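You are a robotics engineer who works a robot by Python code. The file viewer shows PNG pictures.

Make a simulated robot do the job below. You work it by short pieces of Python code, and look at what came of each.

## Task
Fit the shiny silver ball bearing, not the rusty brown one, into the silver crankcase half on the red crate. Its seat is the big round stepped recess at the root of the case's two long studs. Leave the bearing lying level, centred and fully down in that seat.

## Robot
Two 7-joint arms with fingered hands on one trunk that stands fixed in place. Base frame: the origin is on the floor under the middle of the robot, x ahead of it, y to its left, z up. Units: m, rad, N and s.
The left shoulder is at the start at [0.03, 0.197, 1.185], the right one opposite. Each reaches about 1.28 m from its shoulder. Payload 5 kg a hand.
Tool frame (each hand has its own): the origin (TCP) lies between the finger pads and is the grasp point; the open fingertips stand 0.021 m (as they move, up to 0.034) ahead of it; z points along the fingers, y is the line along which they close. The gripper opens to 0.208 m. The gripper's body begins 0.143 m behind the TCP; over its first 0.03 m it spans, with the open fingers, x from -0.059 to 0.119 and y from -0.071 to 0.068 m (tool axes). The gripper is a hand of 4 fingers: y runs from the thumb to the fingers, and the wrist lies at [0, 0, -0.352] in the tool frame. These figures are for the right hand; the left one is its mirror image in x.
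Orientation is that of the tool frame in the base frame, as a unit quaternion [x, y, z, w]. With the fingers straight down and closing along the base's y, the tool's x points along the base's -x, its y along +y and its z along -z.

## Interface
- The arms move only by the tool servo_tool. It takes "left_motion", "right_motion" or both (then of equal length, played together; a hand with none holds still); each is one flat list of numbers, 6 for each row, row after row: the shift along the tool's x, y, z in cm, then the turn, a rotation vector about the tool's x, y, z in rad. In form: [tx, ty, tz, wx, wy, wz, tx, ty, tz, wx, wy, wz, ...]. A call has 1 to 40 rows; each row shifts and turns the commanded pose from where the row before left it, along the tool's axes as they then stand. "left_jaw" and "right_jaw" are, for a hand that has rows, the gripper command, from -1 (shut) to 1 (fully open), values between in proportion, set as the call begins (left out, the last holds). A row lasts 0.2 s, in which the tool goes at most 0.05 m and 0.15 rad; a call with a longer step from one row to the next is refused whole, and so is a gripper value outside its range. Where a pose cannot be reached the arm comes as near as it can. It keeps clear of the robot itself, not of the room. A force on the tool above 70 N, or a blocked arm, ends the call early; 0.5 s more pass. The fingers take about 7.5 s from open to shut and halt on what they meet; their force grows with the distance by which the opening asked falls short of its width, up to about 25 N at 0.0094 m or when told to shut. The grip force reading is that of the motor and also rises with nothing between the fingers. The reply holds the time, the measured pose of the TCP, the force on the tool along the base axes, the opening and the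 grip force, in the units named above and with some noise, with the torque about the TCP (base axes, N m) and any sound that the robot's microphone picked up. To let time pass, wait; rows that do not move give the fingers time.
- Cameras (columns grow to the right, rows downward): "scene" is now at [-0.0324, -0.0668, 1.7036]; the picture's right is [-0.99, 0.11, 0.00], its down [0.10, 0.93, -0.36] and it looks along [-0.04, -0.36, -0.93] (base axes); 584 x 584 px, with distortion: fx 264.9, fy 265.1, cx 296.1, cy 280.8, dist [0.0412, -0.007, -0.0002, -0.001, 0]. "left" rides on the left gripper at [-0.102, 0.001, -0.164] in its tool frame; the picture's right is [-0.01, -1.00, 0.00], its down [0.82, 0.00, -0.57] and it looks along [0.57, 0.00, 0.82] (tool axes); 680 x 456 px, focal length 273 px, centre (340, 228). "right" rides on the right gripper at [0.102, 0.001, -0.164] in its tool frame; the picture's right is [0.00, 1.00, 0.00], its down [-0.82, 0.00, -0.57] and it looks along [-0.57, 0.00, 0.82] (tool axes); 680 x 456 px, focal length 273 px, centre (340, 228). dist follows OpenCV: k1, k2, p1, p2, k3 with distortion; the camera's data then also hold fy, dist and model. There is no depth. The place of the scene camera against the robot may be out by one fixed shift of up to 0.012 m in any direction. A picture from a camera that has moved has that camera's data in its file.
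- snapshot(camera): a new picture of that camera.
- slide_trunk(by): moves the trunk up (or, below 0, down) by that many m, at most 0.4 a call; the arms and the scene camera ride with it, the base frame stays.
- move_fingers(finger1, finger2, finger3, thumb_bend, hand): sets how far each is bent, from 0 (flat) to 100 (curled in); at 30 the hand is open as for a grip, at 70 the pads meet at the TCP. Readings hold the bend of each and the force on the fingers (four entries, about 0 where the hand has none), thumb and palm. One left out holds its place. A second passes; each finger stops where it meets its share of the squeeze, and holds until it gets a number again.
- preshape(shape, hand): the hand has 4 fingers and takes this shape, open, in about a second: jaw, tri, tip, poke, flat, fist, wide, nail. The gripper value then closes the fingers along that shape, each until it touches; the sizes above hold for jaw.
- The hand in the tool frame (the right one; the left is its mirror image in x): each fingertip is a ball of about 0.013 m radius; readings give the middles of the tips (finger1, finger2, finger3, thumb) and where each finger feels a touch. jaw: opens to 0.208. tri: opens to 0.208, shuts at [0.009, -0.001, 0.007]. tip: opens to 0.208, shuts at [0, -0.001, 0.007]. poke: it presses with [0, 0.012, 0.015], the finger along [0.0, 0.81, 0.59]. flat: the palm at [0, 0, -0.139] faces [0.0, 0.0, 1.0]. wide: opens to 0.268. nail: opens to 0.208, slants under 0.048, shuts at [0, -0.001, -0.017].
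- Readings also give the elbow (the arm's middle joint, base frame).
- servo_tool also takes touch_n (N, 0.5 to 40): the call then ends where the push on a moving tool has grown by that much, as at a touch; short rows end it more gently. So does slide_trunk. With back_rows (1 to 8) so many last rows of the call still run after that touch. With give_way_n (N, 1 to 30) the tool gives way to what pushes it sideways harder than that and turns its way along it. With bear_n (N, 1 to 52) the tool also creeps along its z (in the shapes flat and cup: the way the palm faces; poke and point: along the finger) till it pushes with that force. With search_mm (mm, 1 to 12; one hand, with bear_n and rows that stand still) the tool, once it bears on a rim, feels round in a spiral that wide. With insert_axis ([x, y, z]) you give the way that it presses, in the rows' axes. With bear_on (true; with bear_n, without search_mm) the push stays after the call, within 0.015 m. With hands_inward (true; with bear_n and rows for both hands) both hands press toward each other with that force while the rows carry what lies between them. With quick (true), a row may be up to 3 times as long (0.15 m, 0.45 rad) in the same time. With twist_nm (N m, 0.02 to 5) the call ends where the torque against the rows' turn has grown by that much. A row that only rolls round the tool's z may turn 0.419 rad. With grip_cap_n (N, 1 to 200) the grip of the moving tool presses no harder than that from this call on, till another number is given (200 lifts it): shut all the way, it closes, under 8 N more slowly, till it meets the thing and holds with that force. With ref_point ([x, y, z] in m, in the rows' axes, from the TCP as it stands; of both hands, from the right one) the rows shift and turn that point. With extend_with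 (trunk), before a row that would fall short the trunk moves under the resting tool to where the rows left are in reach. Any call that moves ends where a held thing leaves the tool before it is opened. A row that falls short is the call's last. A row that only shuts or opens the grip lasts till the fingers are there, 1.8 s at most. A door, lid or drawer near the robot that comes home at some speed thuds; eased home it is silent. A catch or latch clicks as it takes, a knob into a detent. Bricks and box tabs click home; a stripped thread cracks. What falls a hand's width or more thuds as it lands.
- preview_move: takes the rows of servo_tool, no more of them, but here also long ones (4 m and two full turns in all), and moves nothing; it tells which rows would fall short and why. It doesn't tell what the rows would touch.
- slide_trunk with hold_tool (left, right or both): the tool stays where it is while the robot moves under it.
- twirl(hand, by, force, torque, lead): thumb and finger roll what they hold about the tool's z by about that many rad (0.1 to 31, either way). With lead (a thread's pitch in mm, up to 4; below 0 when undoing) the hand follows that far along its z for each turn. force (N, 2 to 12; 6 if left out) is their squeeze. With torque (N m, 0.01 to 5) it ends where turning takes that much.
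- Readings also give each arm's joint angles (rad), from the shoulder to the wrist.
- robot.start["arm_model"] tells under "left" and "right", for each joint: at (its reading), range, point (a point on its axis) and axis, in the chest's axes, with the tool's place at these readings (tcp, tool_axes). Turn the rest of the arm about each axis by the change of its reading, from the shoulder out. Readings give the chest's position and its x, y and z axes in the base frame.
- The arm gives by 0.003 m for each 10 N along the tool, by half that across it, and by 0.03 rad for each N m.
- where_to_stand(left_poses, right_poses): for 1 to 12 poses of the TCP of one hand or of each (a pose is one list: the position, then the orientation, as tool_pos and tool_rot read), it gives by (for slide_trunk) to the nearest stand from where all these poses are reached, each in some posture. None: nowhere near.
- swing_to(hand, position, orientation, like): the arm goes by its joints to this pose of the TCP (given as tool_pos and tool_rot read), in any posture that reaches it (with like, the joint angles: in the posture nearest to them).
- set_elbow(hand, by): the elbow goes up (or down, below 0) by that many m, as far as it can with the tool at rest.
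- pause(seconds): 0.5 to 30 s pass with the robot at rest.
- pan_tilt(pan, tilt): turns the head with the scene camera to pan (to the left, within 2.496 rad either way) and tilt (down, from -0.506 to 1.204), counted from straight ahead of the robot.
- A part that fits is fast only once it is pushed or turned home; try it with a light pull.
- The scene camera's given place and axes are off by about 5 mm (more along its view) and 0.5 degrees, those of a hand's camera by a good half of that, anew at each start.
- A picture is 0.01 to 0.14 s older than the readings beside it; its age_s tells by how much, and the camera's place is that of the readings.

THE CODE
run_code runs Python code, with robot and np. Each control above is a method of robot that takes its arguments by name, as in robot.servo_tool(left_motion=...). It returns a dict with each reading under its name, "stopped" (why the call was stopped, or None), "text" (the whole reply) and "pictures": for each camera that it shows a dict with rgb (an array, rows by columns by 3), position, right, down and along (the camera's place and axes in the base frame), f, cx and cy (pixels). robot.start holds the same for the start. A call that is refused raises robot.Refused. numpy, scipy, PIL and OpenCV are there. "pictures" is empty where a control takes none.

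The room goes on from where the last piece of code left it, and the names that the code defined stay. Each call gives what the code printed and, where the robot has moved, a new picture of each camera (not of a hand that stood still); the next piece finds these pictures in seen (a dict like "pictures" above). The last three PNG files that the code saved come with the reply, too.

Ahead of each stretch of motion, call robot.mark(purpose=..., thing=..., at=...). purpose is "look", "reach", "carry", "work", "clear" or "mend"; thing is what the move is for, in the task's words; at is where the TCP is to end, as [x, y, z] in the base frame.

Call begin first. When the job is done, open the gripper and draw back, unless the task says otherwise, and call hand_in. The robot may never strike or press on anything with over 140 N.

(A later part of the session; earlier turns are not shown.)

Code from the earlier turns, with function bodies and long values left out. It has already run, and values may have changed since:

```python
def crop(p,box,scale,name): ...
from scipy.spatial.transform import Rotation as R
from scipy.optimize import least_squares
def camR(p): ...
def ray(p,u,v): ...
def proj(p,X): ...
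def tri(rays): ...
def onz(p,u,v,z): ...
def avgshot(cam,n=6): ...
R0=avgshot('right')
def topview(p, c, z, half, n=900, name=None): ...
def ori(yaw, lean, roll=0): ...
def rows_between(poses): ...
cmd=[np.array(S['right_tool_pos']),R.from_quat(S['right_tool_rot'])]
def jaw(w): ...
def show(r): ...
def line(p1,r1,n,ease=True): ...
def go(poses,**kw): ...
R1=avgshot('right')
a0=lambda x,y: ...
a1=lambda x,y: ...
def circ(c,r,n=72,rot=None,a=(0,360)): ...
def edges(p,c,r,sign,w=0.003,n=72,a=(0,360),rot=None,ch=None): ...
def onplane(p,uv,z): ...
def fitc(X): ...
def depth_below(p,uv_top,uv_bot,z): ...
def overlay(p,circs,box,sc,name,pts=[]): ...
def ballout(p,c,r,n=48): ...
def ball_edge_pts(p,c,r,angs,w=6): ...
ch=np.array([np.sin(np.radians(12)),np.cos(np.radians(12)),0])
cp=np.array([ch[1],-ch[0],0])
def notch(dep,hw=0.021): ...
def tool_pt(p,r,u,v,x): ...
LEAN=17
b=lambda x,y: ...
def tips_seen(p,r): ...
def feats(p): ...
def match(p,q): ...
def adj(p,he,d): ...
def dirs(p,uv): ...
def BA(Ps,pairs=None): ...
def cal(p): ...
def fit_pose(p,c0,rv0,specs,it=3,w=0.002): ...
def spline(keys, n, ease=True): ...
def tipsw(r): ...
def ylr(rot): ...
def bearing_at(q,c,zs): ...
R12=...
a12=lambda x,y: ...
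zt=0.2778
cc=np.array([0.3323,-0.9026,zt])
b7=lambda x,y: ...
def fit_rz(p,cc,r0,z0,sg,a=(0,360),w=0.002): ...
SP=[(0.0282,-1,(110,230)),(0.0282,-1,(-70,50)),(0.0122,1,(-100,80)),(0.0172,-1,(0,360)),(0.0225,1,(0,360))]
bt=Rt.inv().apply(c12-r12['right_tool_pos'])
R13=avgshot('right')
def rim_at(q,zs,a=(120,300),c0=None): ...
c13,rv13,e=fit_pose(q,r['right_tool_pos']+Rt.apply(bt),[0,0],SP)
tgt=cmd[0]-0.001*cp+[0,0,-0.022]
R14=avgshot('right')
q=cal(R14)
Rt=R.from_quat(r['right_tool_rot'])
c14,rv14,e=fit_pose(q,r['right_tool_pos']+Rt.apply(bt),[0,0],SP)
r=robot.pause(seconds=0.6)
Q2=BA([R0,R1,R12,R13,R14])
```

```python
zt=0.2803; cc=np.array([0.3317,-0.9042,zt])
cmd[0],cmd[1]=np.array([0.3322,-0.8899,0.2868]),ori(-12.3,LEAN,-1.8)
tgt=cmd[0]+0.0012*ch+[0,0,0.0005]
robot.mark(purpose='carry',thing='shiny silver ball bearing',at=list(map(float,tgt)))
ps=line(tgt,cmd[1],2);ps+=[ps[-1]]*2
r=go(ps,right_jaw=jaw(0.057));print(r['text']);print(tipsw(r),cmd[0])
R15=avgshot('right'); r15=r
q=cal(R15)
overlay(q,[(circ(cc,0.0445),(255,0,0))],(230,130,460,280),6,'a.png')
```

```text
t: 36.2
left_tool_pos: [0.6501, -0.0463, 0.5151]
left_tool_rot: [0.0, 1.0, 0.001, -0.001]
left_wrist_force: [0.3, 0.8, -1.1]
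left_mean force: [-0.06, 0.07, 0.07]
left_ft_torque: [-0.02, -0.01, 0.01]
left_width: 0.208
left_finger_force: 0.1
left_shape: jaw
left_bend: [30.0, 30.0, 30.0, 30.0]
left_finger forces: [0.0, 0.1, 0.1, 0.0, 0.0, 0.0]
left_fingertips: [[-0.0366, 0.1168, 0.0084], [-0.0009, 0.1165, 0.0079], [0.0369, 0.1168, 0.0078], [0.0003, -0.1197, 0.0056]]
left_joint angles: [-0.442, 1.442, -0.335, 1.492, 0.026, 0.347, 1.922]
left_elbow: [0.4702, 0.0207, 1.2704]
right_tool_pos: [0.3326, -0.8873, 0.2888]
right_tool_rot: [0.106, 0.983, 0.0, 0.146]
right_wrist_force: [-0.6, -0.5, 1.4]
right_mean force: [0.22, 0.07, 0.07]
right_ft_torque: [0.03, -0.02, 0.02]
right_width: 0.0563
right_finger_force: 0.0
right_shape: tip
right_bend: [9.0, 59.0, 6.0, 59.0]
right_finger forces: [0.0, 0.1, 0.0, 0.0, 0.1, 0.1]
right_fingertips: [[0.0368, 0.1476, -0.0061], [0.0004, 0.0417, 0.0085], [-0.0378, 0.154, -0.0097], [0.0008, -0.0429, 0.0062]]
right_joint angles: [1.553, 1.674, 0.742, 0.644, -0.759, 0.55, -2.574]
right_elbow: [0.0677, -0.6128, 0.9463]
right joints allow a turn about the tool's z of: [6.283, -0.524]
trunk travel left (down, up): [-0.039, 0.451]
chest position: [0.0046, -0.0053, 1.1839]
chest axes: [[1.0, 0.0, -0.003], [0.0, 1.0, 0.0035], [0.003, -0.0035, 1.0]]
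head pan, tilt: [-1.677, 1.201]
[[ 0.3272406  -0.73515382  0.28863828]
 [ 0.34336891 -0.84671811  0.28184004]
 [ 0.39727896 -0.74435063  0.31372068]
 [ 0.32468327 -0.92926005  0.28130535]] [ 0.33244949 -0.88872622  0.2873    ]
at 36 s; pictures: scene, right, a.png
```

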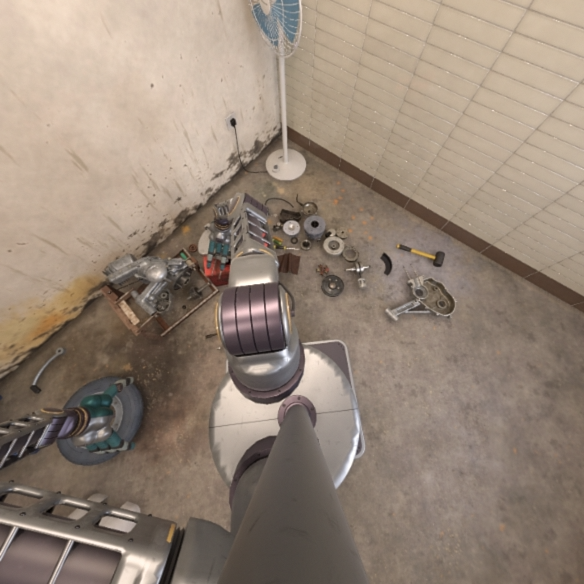

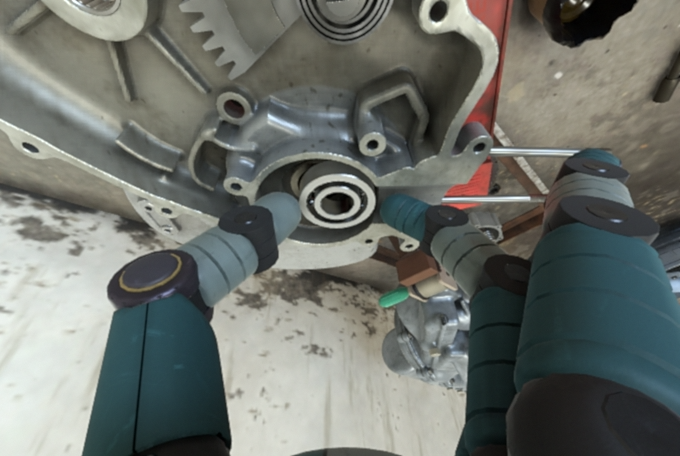

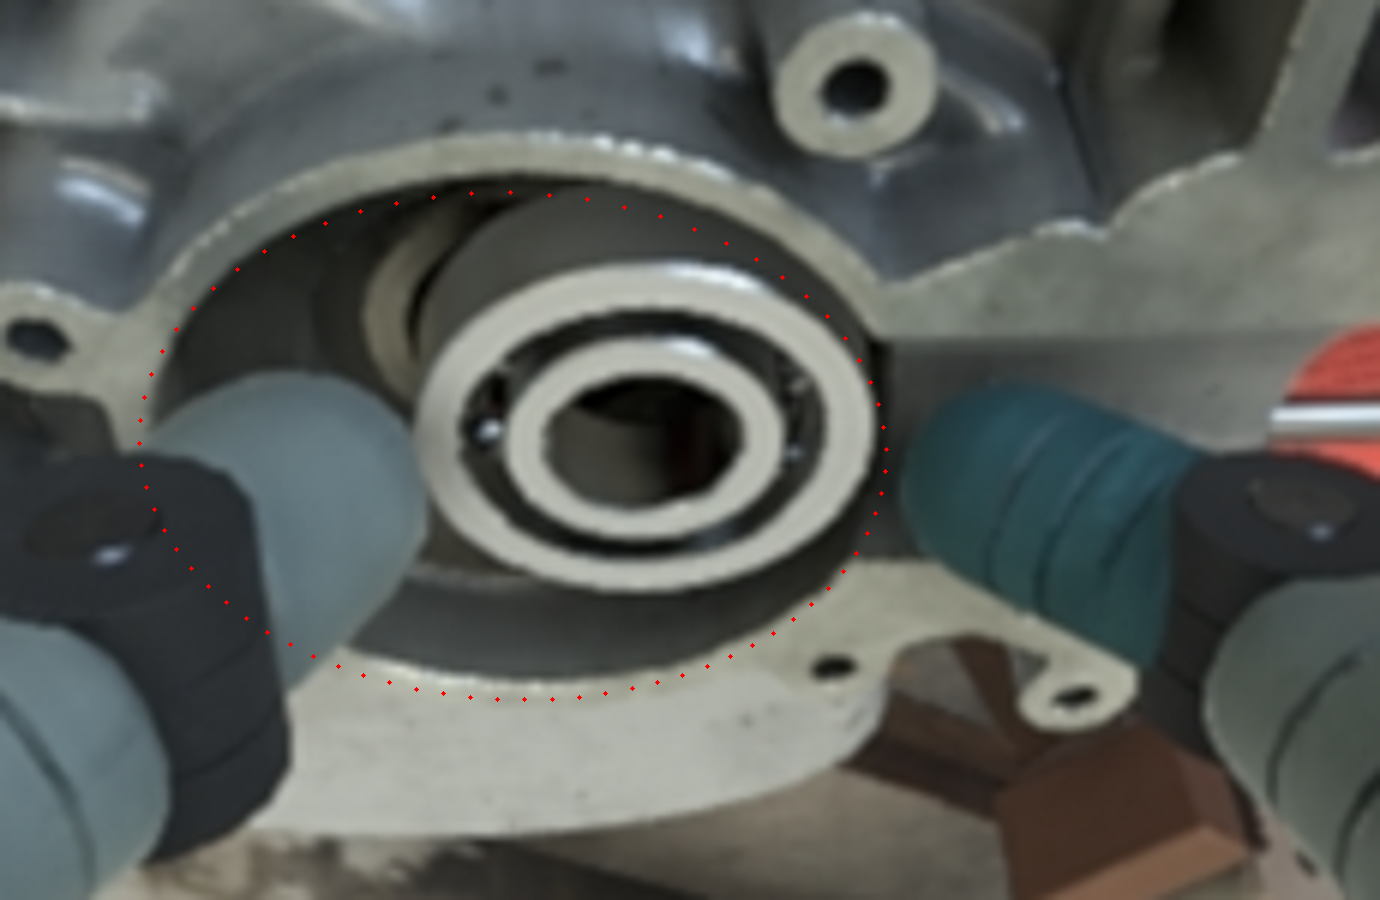

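```python
def rim_fit(q,c0,arcs,r=0.0447):
    c=np.array(c0,float)
    for k in range(4):
        E=np.vstack([edges(q,c,r,1,w=0.0035 if k<2 else 0.002,a=a,n=int((a[1]-a[0])/2)) for a in arcs])
        s=least_squares(lambda x:np.linalg.norm(onplane(q,E,x[2])[:,:2]-x[:2],axis=1)-r,c,loss='cauchy',f_scale=0.0003,x_scale=0.001);c=s.x
    return c,np.median(abs(s.fun))
SPF=[(0.0282,-1,(0,360)),(0.0122,1,(0,360)),(0.0172,-1,(0,360)),(0.0225,1,(0,360))]
q=cal(R15)
cr,e=rim_fit(q,cc+[0,0.001,-0.002],[(115,255),(-35,30)]);print(cr,e)
c15,rv15,e=fit_pose(q,onz(q,230+645/6,130+445/6,cr[2]-0.003),[0,0],SPF);print(c15,np.degrees(rv15),e)
d=c15-cr;print(d@ch,d@cp,d[2])
cb=onz(q,*proj(q,c15)[0],cr[2]-0.003);d=cb-cr;print(cb,d@ch,d@cp)
print(tipsw(r15)[3],cmd[0]+cmd[1].apply([0,-0.0432,0.006]))
```

```text
[ 0.33201779 -0.90249966  0.27723255] 0.00013283279303664963
[ 0.33354574 -0.88885933  0.2747939 ] [ 0.01674277 -0.38475993] 0.0002010432602977943
0.013659931635996719 -0.0013414250166460988 -0.00243865366460172
[ 0.33412514 -0.88897337  0.27423255] 0.01366885147680143 -0.0007509735197464393
[ 0.32468327 -0.92926005  0.28130535] [ 0.32500348 -0.93111138  0.28020806]
at 36 s; pictures: none, as the robot has not moved
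```

```python
th=np.array([0,-0.0432,0.006])
T0=cmd[0]+cmd[1].apply(th); T1=np.array([0.3331,-0.8920,0.2828])
k1=T0+0.003*ch+[0,0,0.012]; k2=T0+0.018*ch+[0,0,0.017]; k3=T1-0.003*ch+[0,0,0.011]
ps=spline([(0,*T0,-12.3,LEAN,-1.8,*th),(0.22,*k1,-12.3,LEAN,-2.5,*th),(0.48,*k2,-12.3,LEAN,-5,*th),(0.8,*k3,-12.3,LEAN,-8,*th),(1,*T1,-12.3,LEAN,-8.5,*th)],12)
pv=robot.preview_move(right_motion=rows_between(ps+[(ps[-1][0]-0.016*ch-[0,0,0.014],ps[-1][1])]));print(pv['text'])
if 'every row is in reach' in pv['text']:
    robot.mark(purpose='reach',thing='shiny silver ball bearing',at=list(map(float,ps[-1][0])))
    r=go(ps);show(r);print(r.get('right_touch'));print(tipsw(r),cmd[0])
    R16=avgshot('right'); r16=r
    crop(R16,(210,130,440,280),6,'a.png')
```

```text
every row is in reach
right fingertips at the last pose, as now bent (base frame): [[0.331, -0.715, 0.298], [0.348, -0.826, 0.279], [0.4, -0.727, 0.324], [0.33, -0.908, 0.269]]
t 39.3
stopped None
right_tool_pos [0.3385, -0.8514, 0.2958]
right_tool_rot [0.113, 0.98, 0.057, 0.154]
right_wrist_force [0.0, -0.8, 1.8]
right_ft_torque [-0.04, -0.03, 0.07]
right_width 0.057
right_finger_force 0.0
right_bend [0.0, 59.0, 3.0, 59.0]
right_finger forces [0.0, 0.0, 0.0, 0.0, 1.6, 0.0]
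right_fingertips [[0.0376, 0.1637, -0.02], [0.0004, 0.0417, 0.0085], [-0.0368, 0.157, -0.0133], [0.0006, -0.044, 0.0052]]
right_joint angles [1.571, 1.672, 0.778, 0.665, -0.712, 0.648, -2.608]
trunk travel left (down, up) [-0.039, 0.451]
[None, None, None, [0.0093, -0.0478, 0.0147]]
[[ 0.33072759 -0.68549516  0.32784094]
 [ 0.34930645 -0.81028642  0.29375201]
 [ 0.4004416  -0.70924717  0.34201624]
 [ 0.33060866 -0.89344729  0.28426085]] [ 0.34030719 -0.85071019  0.29486017]
at 39 s; pictures: scene, right, a.png
```

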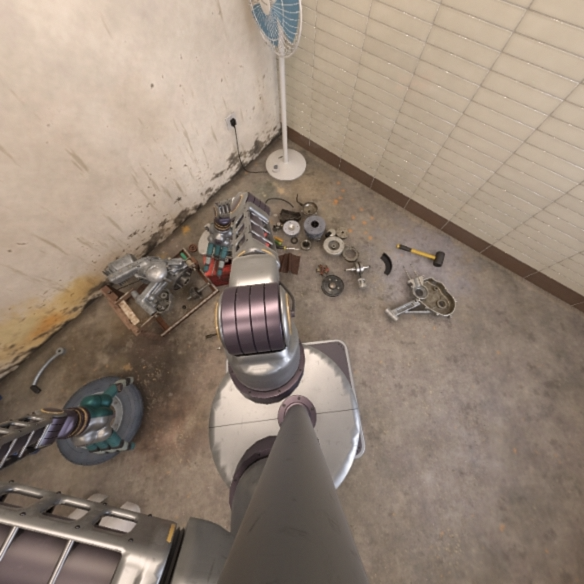

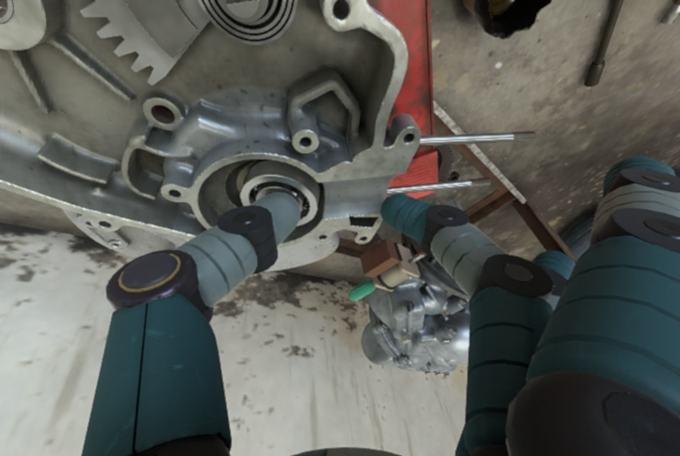

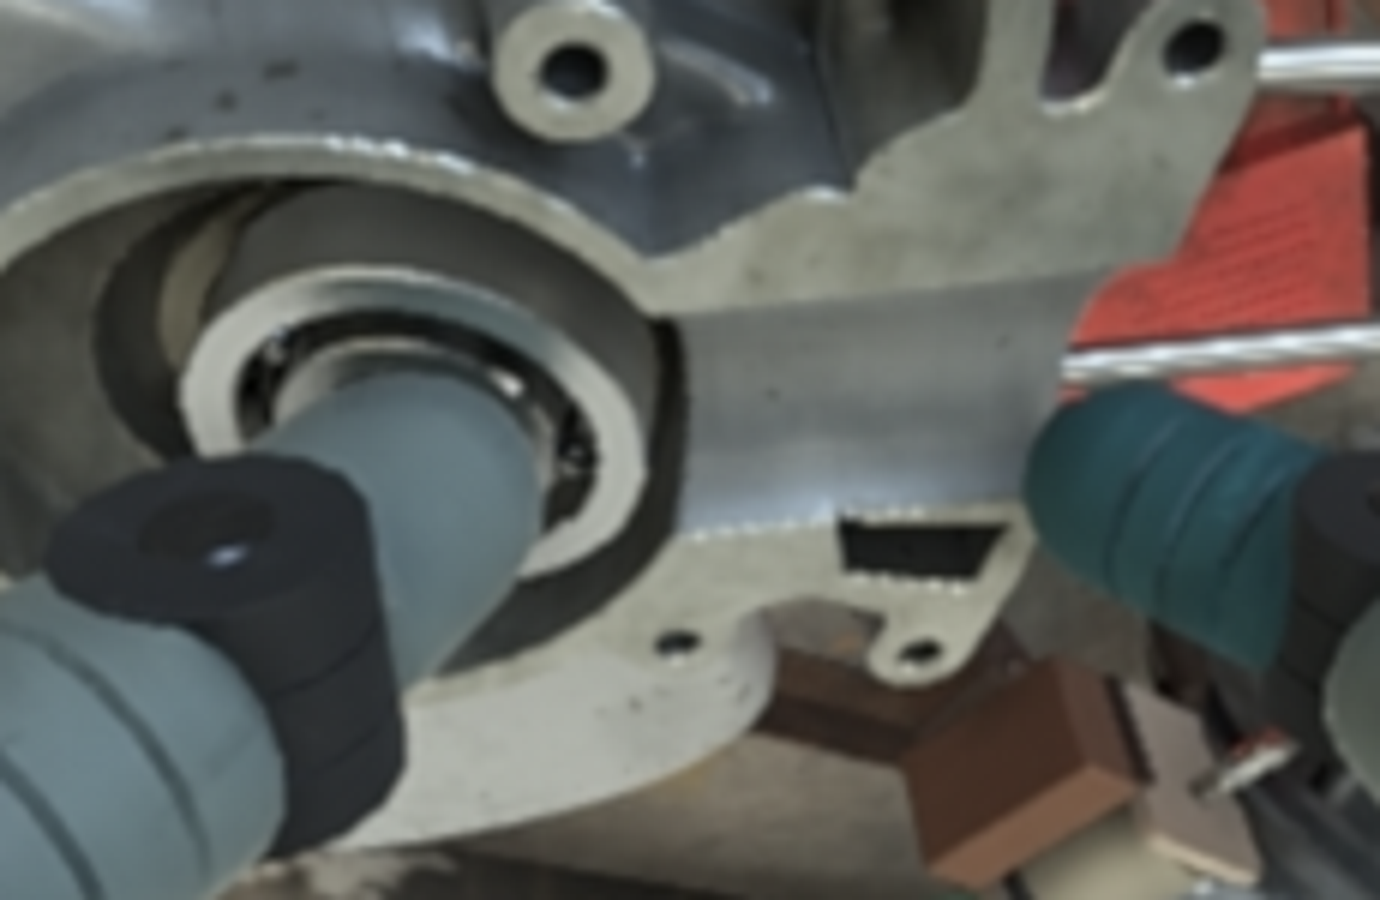

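```python
down=lambda:[float(x) for x in cmd[1].inv().apply([0,0,-1.])]
tgt=cmd[0]-0.0137*ch+0.001*cp
robot.mark(purpose='work',thing='shiny silver ball bearing into its seat',at=list(map(float,tgt-[0,0,0.0065])))
ps=line(tgt,cmd[1],8);ps+=[ps[-1]]*3
r=go(ps,bear_n=3,insert_axis=down());print(r['text']);print(tipsw(r),cmd[0])
R17=avgshot('right'); r17=r
crop(R17,(190,130,380,280),7,'a.png')
```

```text
t: 42.2
left_tool_pos: [0.6501, -0.0462, 0.5152]
left_tool_rot: [0.0, 1.0, 0.001, -0.001]
left_wrist_force: [0.4, 0.5, 0.2]
left_mean force: [-0.27, -0.2, 0.28]
left_ft_torque: [0.0, -0.01, 0.0]
left_width: 0.208
left_finger_force: 0.0
left_shape: jaw
left_bend: [30.0, 30.0, 30.0, 30.0]
left_finger forces: [0.1, 0.1, 0.0, 0.0, 0.0, 0.0]
left_fingertips: [[-0.0366, 0.1168, 0.0084], [-0.0009, 0.1165, 0.0079], [0.0369, 0.1168, 0.0078], [0.0003, -0.1197, 0.0056]]
left_joint angles: [-0.443, 1.443, -0.335, 1.491, 0.026, 0.347, 1.922]
left_elbow: [0.4685, 0.0234, 1.2666]
right_tool_pos: [0.3386, -0.8617, 0.2973]
right_tool_rot: [0.112, 0.98, 0.058, 0.153]
right_wrist_force: [0.9, 7.7, 7.6]
right_mean force: [0.86, 7.36, 6.63]
right_ft_torque: [-0.11, 0.02, 0.03]
right_width: 0.0557
right_finger_force: 0.1
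right_shape: tip
right_bend: [0.0, 59.0, 2.0, 59.0]
right_finger forces: [0.0, 0.1, 0.0, 0.0, 16.8, 0.1]
right_fingertips: [[0.0376, 0.1637, -0.02], [0.0004, 0.0417, 0.0085], [-0.0371, 0.1591, -0.0147], [0.0004, -0.0415, 0.0058]]
right_touch: [-, -, -, [0.0011, -0.0468, 0.018]]
right_joint angles: [1.548, 1.698, 0.801, 0.574, -0.695, 0.7, -2.653]
right_elbow: [0.0708, -0.6067, 0.9393]
right joints allow a turn about the tool's z of: [6.109, -0.349]
trunk travel left (down, up): [-0.039, 0.451]
chest position: [0.0039, -0.0034, 1.1858]
chest axes: [[1.0, 0.0001, -0.0028], [-0.0001, 1.0, 0.0028], [0.0028, -0.0028, 1.0]]
head pan, tilt: [-1.677, 1.201]
[[ 0.33048465 -0.69587456  0.32966533]
 [ 0.34930521 -0.82055701  0.29531183]
 [ 0.40054202 -0.71763612  0.34540504]
 [ 0.33166803 -0.90132363  0.28555412]] [ 0.33843695 -0.86431872  0.29486017]
at 42 s; pictures: scene, right, a.png
```

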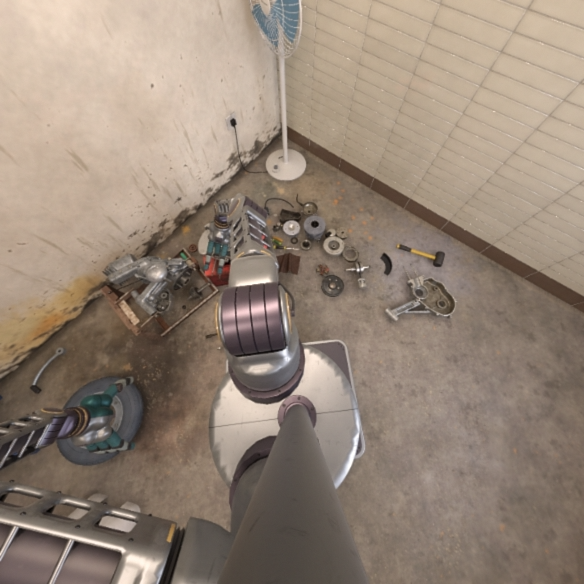

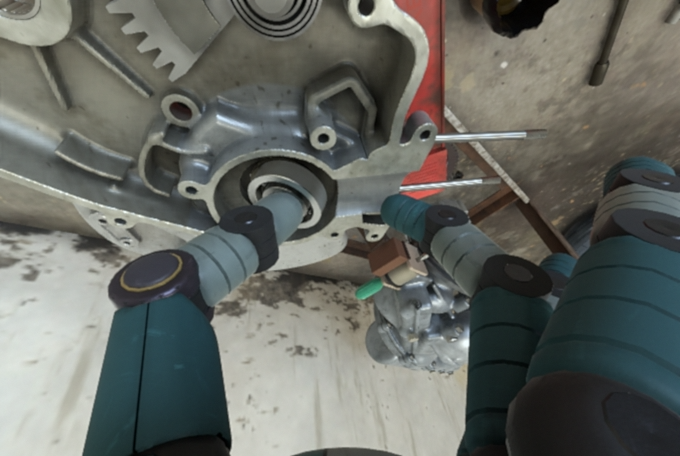

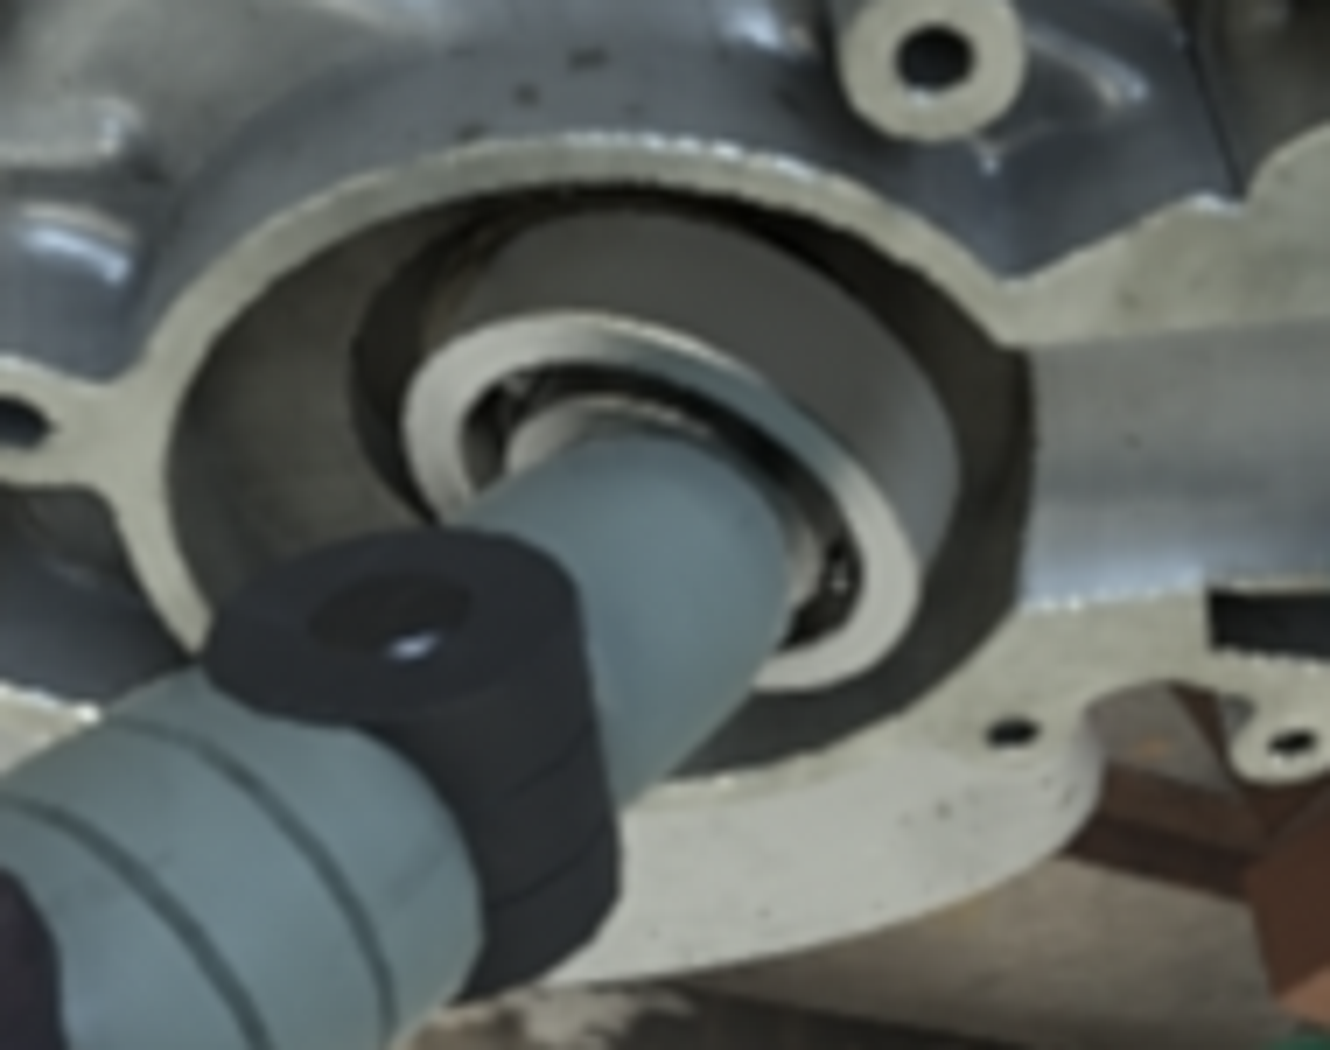

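```python
q=cal(R17)
cr,e=rim_fit(q,cr,[(115,290),(15,50)]);print(cr,e)
c7=lambda x,y:(190+x/7,130+y/7)
pts_o=np.array([c7(*p) for p in [(432,520),(408,460),(404,420),(420,368),(470,328),(560,310),(650,326),(730,362),(830,437),(890,510),(920,590),(900,652),(850,683),(780,690)]])
pts_m=np.array([c7(*p) for p in [(473,490),(460,440),(480,392),(560,364),(650,376),(750,425),(830,500),(862,580),(840,630),(790,647)]])
def fit_pts(p,sets,c,rv):
    E=[(rr,dirs(p,uv),dz) for rr,uv,dz in sets]
    def f(x):
        n=R.from_rotvec([x[3],x[4],0]).apply([0,0,1]);res=[]
        for rr,D,dz in E:
            c_=x[:3]+dz*n;t=((c_-p['position'])@n)/(D@n);res.append(np.linalg.norm(p['position']+D*t[:,None]-c_,axis=1)-rr)
        return np.concatenate(res)
    s=least_squares(f,[*c,*rv],x_scale=[.001]*3+[.03]*2);return s.x[:3],s.x[3:],np.abs(s.fun).mean()
c17,rv17,e=fit_pts(q,[(0.0282,pts_o,0),(0.0225,pts_m,0)],cr+[0,0.005,-0.003],[0.3,0]);print(c17,np.degrees(rv17),e)
rot=R.from_rotvec([*rv17,0]);n=rot.apply([0,0,1])
loc=lambda X:(np.array([(X-cr)@ch,(X-cr)@cp,(X-cr)[2]])*1000).round(1)
bot=circ(c17-0.016*n,0.028,rot=rot)
print(loc(c17),loc(c17-0.016*n),loc(bot[bot[:,2].argmin()]),loc(bot[bot[:,2].argmax()]),loc(tipsw(r17)[3]))
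overlay(q,[(circ(cr,0.0447),(255,0,0)),(circ(cr-[0,0,0.019],0.0291),(255,255,0)),(circ(cr-[0,0,0.0255],0.022),(255,0,255)),(circ(c17,0.0282,rot=rot),(0,255,0)),(bot,(0,255,255))],(190,130,380,280),7,'a.png')
```

```text
[ 0.33257419 -0.9038651   0.27754273] 6.863016830519625e-05
[ 0.33182731 -0.90023128  0.27785814] [23.6823509  -3.14731134] 0.00046885046365751124
[ 3.4 -1.5  0.3] [  9.9  -2.  -14.3] [-15.7  -1.2 -25.6] [35.5 -2.8 -3. ] [ 2.3 -1.4  8. ]
at 42 s; pictures: a.png
```

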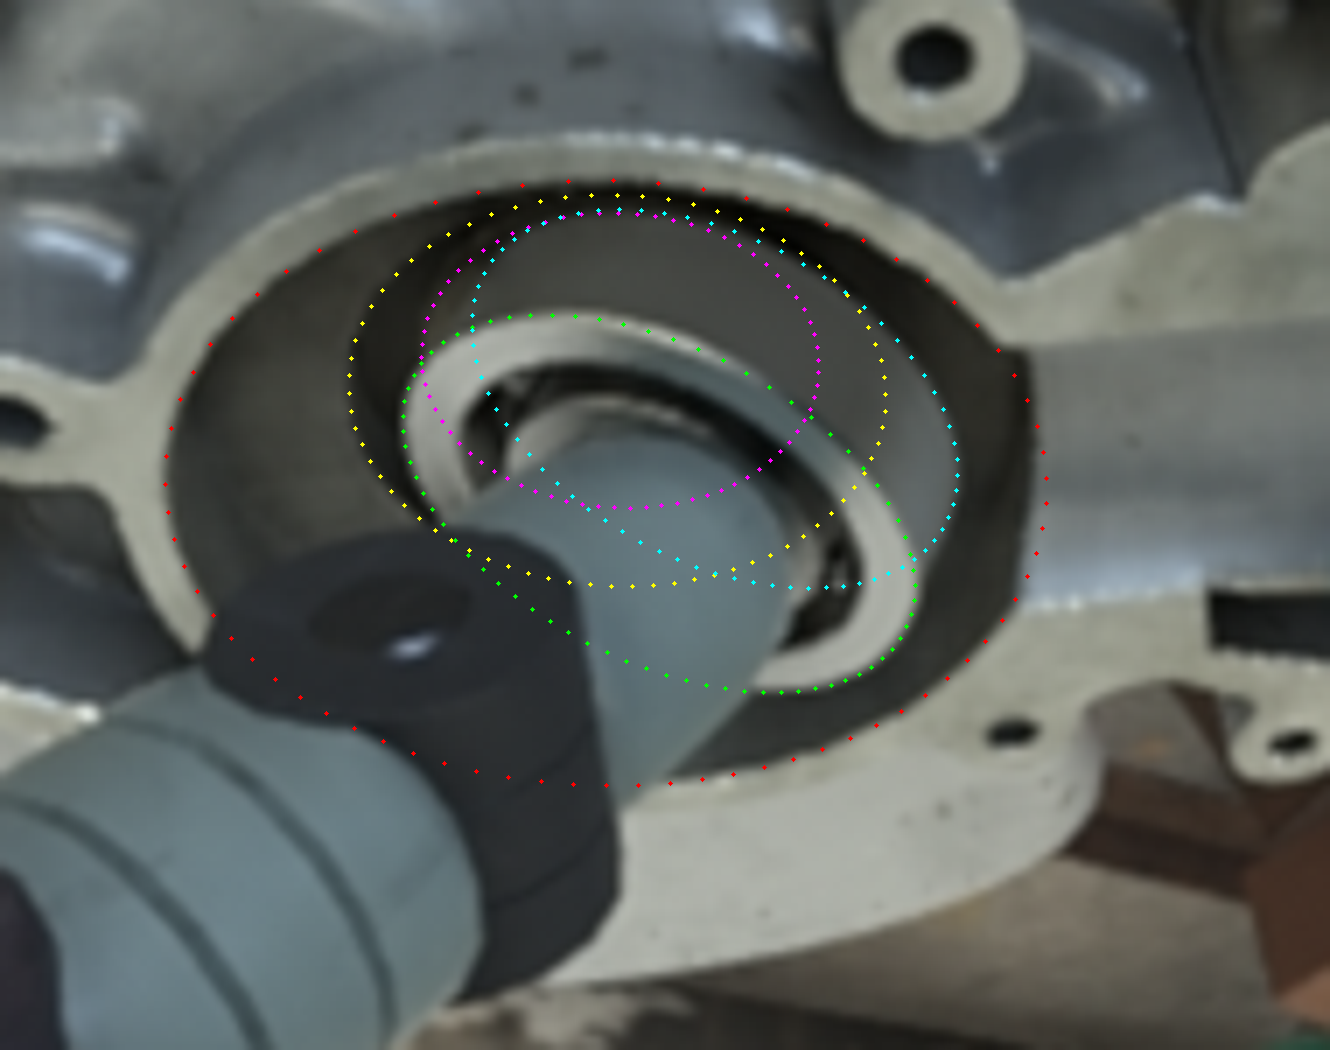

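```python
T0=cmd[0]+cmd[1].apply(th);print(loc(T0))
W=lambda a,c,h:cr+ch*a/1000+cp*c/1000+np.array([0,0,h/1000])
o_=(-12.3,LEAN,-8.5)
ps=spline([(0,*T0,*o_,*th),(0.35,*W(10,-0.5,6),*o_,*th),(0.55,*W(14,-0.5,19),*o_,*th),(0.78,*W(34,-0.5,25),-12.3,LEAN,-6,*th),(1,*W(54,-0.5,19),-12.3,LEAN,-4,*th)],14)
robot.mark(purpose='mend',thing='shiny silver ball bearing',at=list(map(float,ps[-1][0])))
r=go(ps);show(r);print(r.get('right_touch'));print(loc(tipsw(r)[3]))
R18=avgshot('right'); r18=r
crop(R18,(140,120,380,280),6,'a.png')
```

```text
[-2.  -1.   5.3]
t 45.6
stopped None
right_tool_pos [0.3496, -0.8099, 0.3058]
right_tool_rot [0.11, 0.982, 0.018, 0.149]
right_wrist_force [-0.9, 0.0, -0.2]
right_ft_torque [-0.06, -0.03, -0.06]
right_width 0.0571
right_finger_force 0.0
right_bend [0.0, 59.0, 2.0, 59.0]
right_finger forces [0.1, 0.0, 0.0, 0.0, 0.0, 0.1]
right_fingertips [[0.0376, 0.1637, -0.02], [0.0004, 0.0417, 0.0085], [-0.0371, 0.1591, -0.0147], [0.0002, -0.0443, 0.0059]]
right_joint angles [1.571, 1.515, 0.564, 1.037, -0.787, 0.337, -2.321]
trunk travel left (down, up) [-0.039, 0.451]
None
[51.6 -1.5 19.5]
at 46 s; pictures: scene, right, a.png
```

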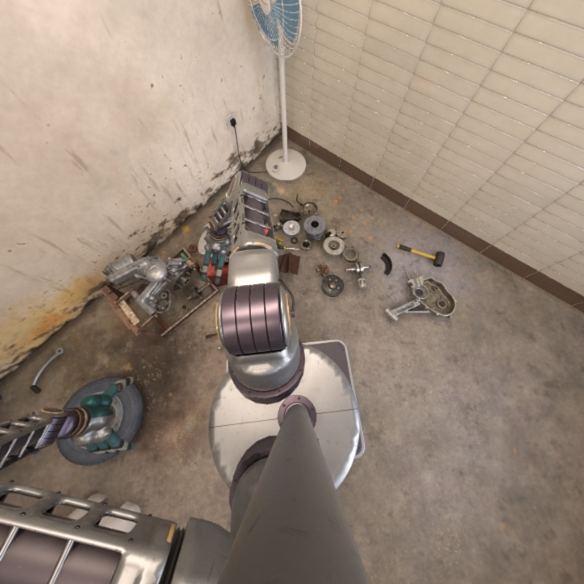

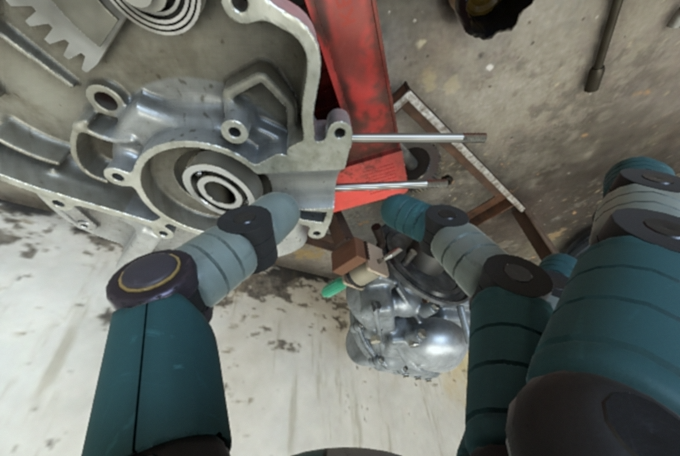

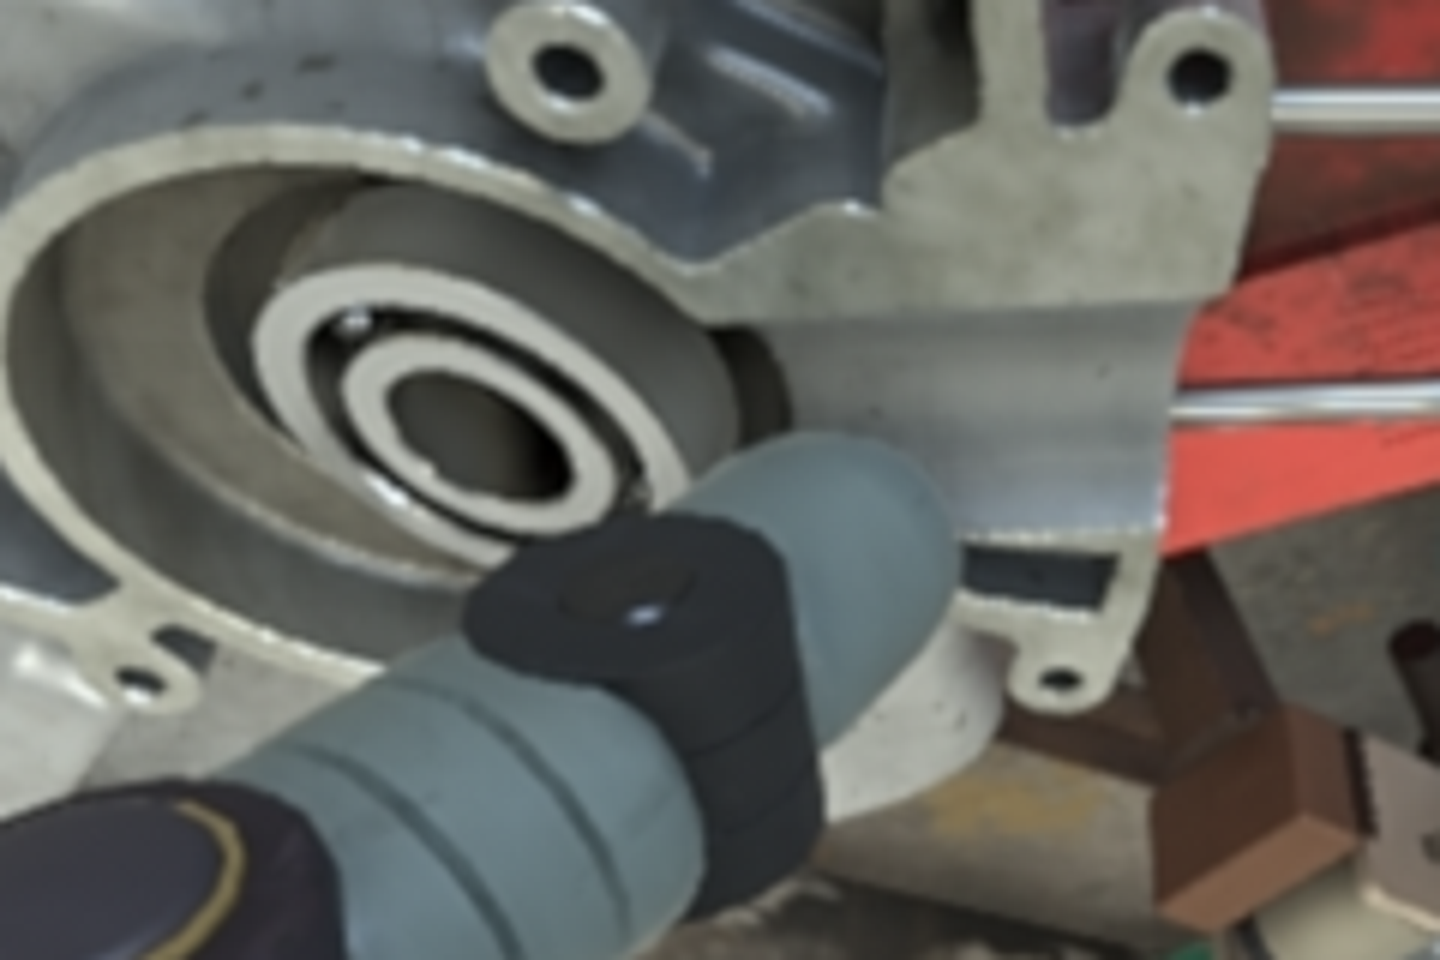

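```python
q=cal(R18)
cr,e=rim_fit(q,cr,[(115,350)]);print(cr,e)
c6=lambda x,y:(140+x/6,120+y/6)
pts_o=np.array([c6(*p) for p in [(470,560),(400,520),(320,455),(270,400),(252,345),(275,288),(360,262),(460,282),(540,325),(630,400),(688,475)]])
pts_i=np.array([c6(*p) for p in [(385,400),(400,375),(440,368),(500,388),(555,430),(575,475),(550,503),(500,503),(440,470),(400,432)]])
c18,rv18,e=fit_pts(q,[(0.0282,pts_o,0),(0.0122,pts_i,0)],cr+[0,0.005,-0.003],[0.3,0]);print(c18,np.degrees(rv18),e)
c18,rv18,e=fit_pose(q,c18,rv18,[(0.0282,-1,(100,350)),(0.0122,1,(0,360)),(0.0172,-1,(100,350)),(0.0225,1,(100,350))]);print(c18,np.degrees(rv18),e)
rot=R.from_rotvec([*rv18,0]);n=rot.apply([0,0,1])
bot=circ(c18-0.016*n,0.028,rot=rot);top=circ(c18,0.028,rot=rot)
print('top c',loc(c18),'bot c',loc(c18-0.016*n),'lowest',loc(bot[bot[:,2].argmin()]),'bot hi',loc(bot[bot[:,2].argmax()]),'top hi',loc(top[top[:,2].argmax()]),'thumb',loc(tipsw(r18)[3]),loc(cmd[0]+cmd[1].apply(th)))
overlay(q,[(circ(cr,0.0447),(255,0,0)),(circ(cr-[0,0,0.019],0.0291),(255,255,0)),(circ(cr-[0,0,0.0255],0.022),(255,0,255)),(top,(0,255,0)),(bot,(0,255,255))],(130,120,320,260),7,'a.png')
```

```text
[ 0.33284979 -0.90373673  0.27720312] 0.00013025826445366845
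[ 0.33176255 -0.89454501  0.27694825] [16.93069485 -2.00051125] 0.00038061812761593615
[ 0.33461858 -0.89709416  0.27353637] [14.70826438 -2.21681688] 0.0002677122456373193
top c [ 6.9  0.3 -3.7] bot c [ 11.    0.1 -19.1] lowest [-16.1   1.  -26.3] bot hi [ 38.   -0.8 -11.9] top hi [33.9 -0.6  3.5] thumb [51.5 -1.8 19.9] [53.8 -0.7 19.3]
at 46 s; pictures: a.png
```

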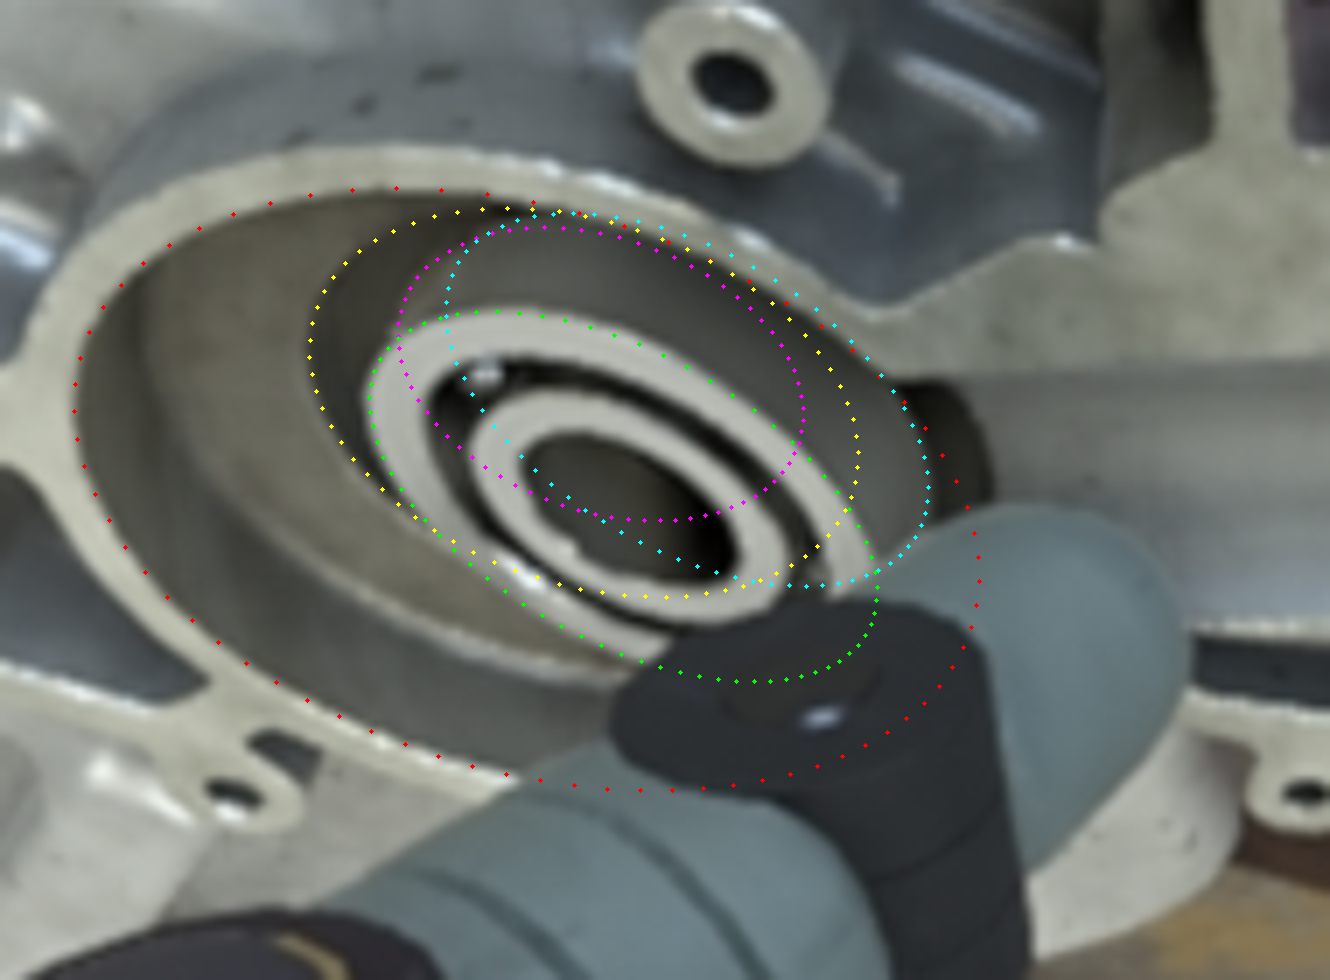

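```python
T0=cmd[0]+cmd[1].apply(th)
o_=(-12.3,LEAN,-4)
ps=spline([(0,*T0,*o_,*th),(0.22,*W(49.5,0,12.5),*o_,*th),(0.45,*W(49,0,6),*o_,*th),(1,*W(34,0,5.5),-12.3,LEAN,-5,*th)],16)
robot.mark(purpose='work',thing='shiny silver ball bearing into its seat',at=list(map(float,ps[-1][0])))
r=go(ps,touch_n=10);print(r['text']);print(loc(tipsw(r)[3]))
R19=avgshot('right'); r19=r
crop(R19,(150,120,350,270),7,'a.png')
```

```text
t: 49.4
left_tool_pos: [0.65, -0.0465, 0.5152]
left_tool_rot: [0.0, 1.0, 0.001, -0.001]
left_wrist_force: [0.1, 0.6, -0.4]
left_ft_torque: [0.04, 0.0, -0.01]
left_width: 0.208
left_finger_force: 0.1
left_shape: jaw
left_bend: [30.0, 30.0, 30.0, 30.0]
left_finger forces: [0.0, 0.1, 0.0, 0.0, 0.1, 0.0]
left_fingertips: [[-0.0366, 0.1168, 0.0084], [-0.0009, 0.1165, 0.0079], [0.0369, 0.1168, 0.0078], [0.0003, -0.1197, 0.0056]]
left_joint angles: [-0.443, 1.443, -0.337, 1.491, 0.026, 0.347, 1.922]
left_elbow: [0.4672, 0.0235, 1.2718]
right_tool_pos: [0.3489, -0.8175, 0.2934]
right_tool_rot: [0.11, 0.982, 0.024, 0.149]
right_wrist_force: [1.1, 7.2, 4.6]
right_ft_torque: [-0.13, 0.01, -0.05]
right_width: 0.0556
right_finger_force: 0.0
right_shape: tip
right_bend: [0.0, 59.0, 2.0, 59.0]
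right_finger forces: [0.0, 0.0, 0.0, 0.1, 9.3, 0.0]
right_fingertips: [[0.0376, 0.1637, -0.02], [0.0004, 0.0417, 0.0085], [-0.0371, 0.1591, -0.0147], [0.0004, -0.0437, 0.0057]]
right_touch: [-, -, -, [0.0038, -0.0585, 0.0101]]
right_joint angles: [1.58, 1.573, 0.625, 0.934, -0.771, 0.414, -2.403]
right_elbow: [0.0529, -0.6344, 0.9862]
right joints allow a turn about the tool's z of: [6.283, -0.698]
trunk travel left (down, up): [-0.039, 0.451]
chest position: [0.0028, -0.0042, 1.1853]
chest axes: [[1.0, 0.0, -0.0029], [0.0, 1.0, 0.0029], [0.0029, -0.0029, 1.0]]
head pan, tilt: [-1.677, 1.201]
stopped in row 16 (right hand): the force on the tool changed by as much as was asked; the commanded pose now lies on the row's line, as far along as the tool got
[44.6 -1.   7.1]
at 49 s; pictures: scene, right, a.png
```

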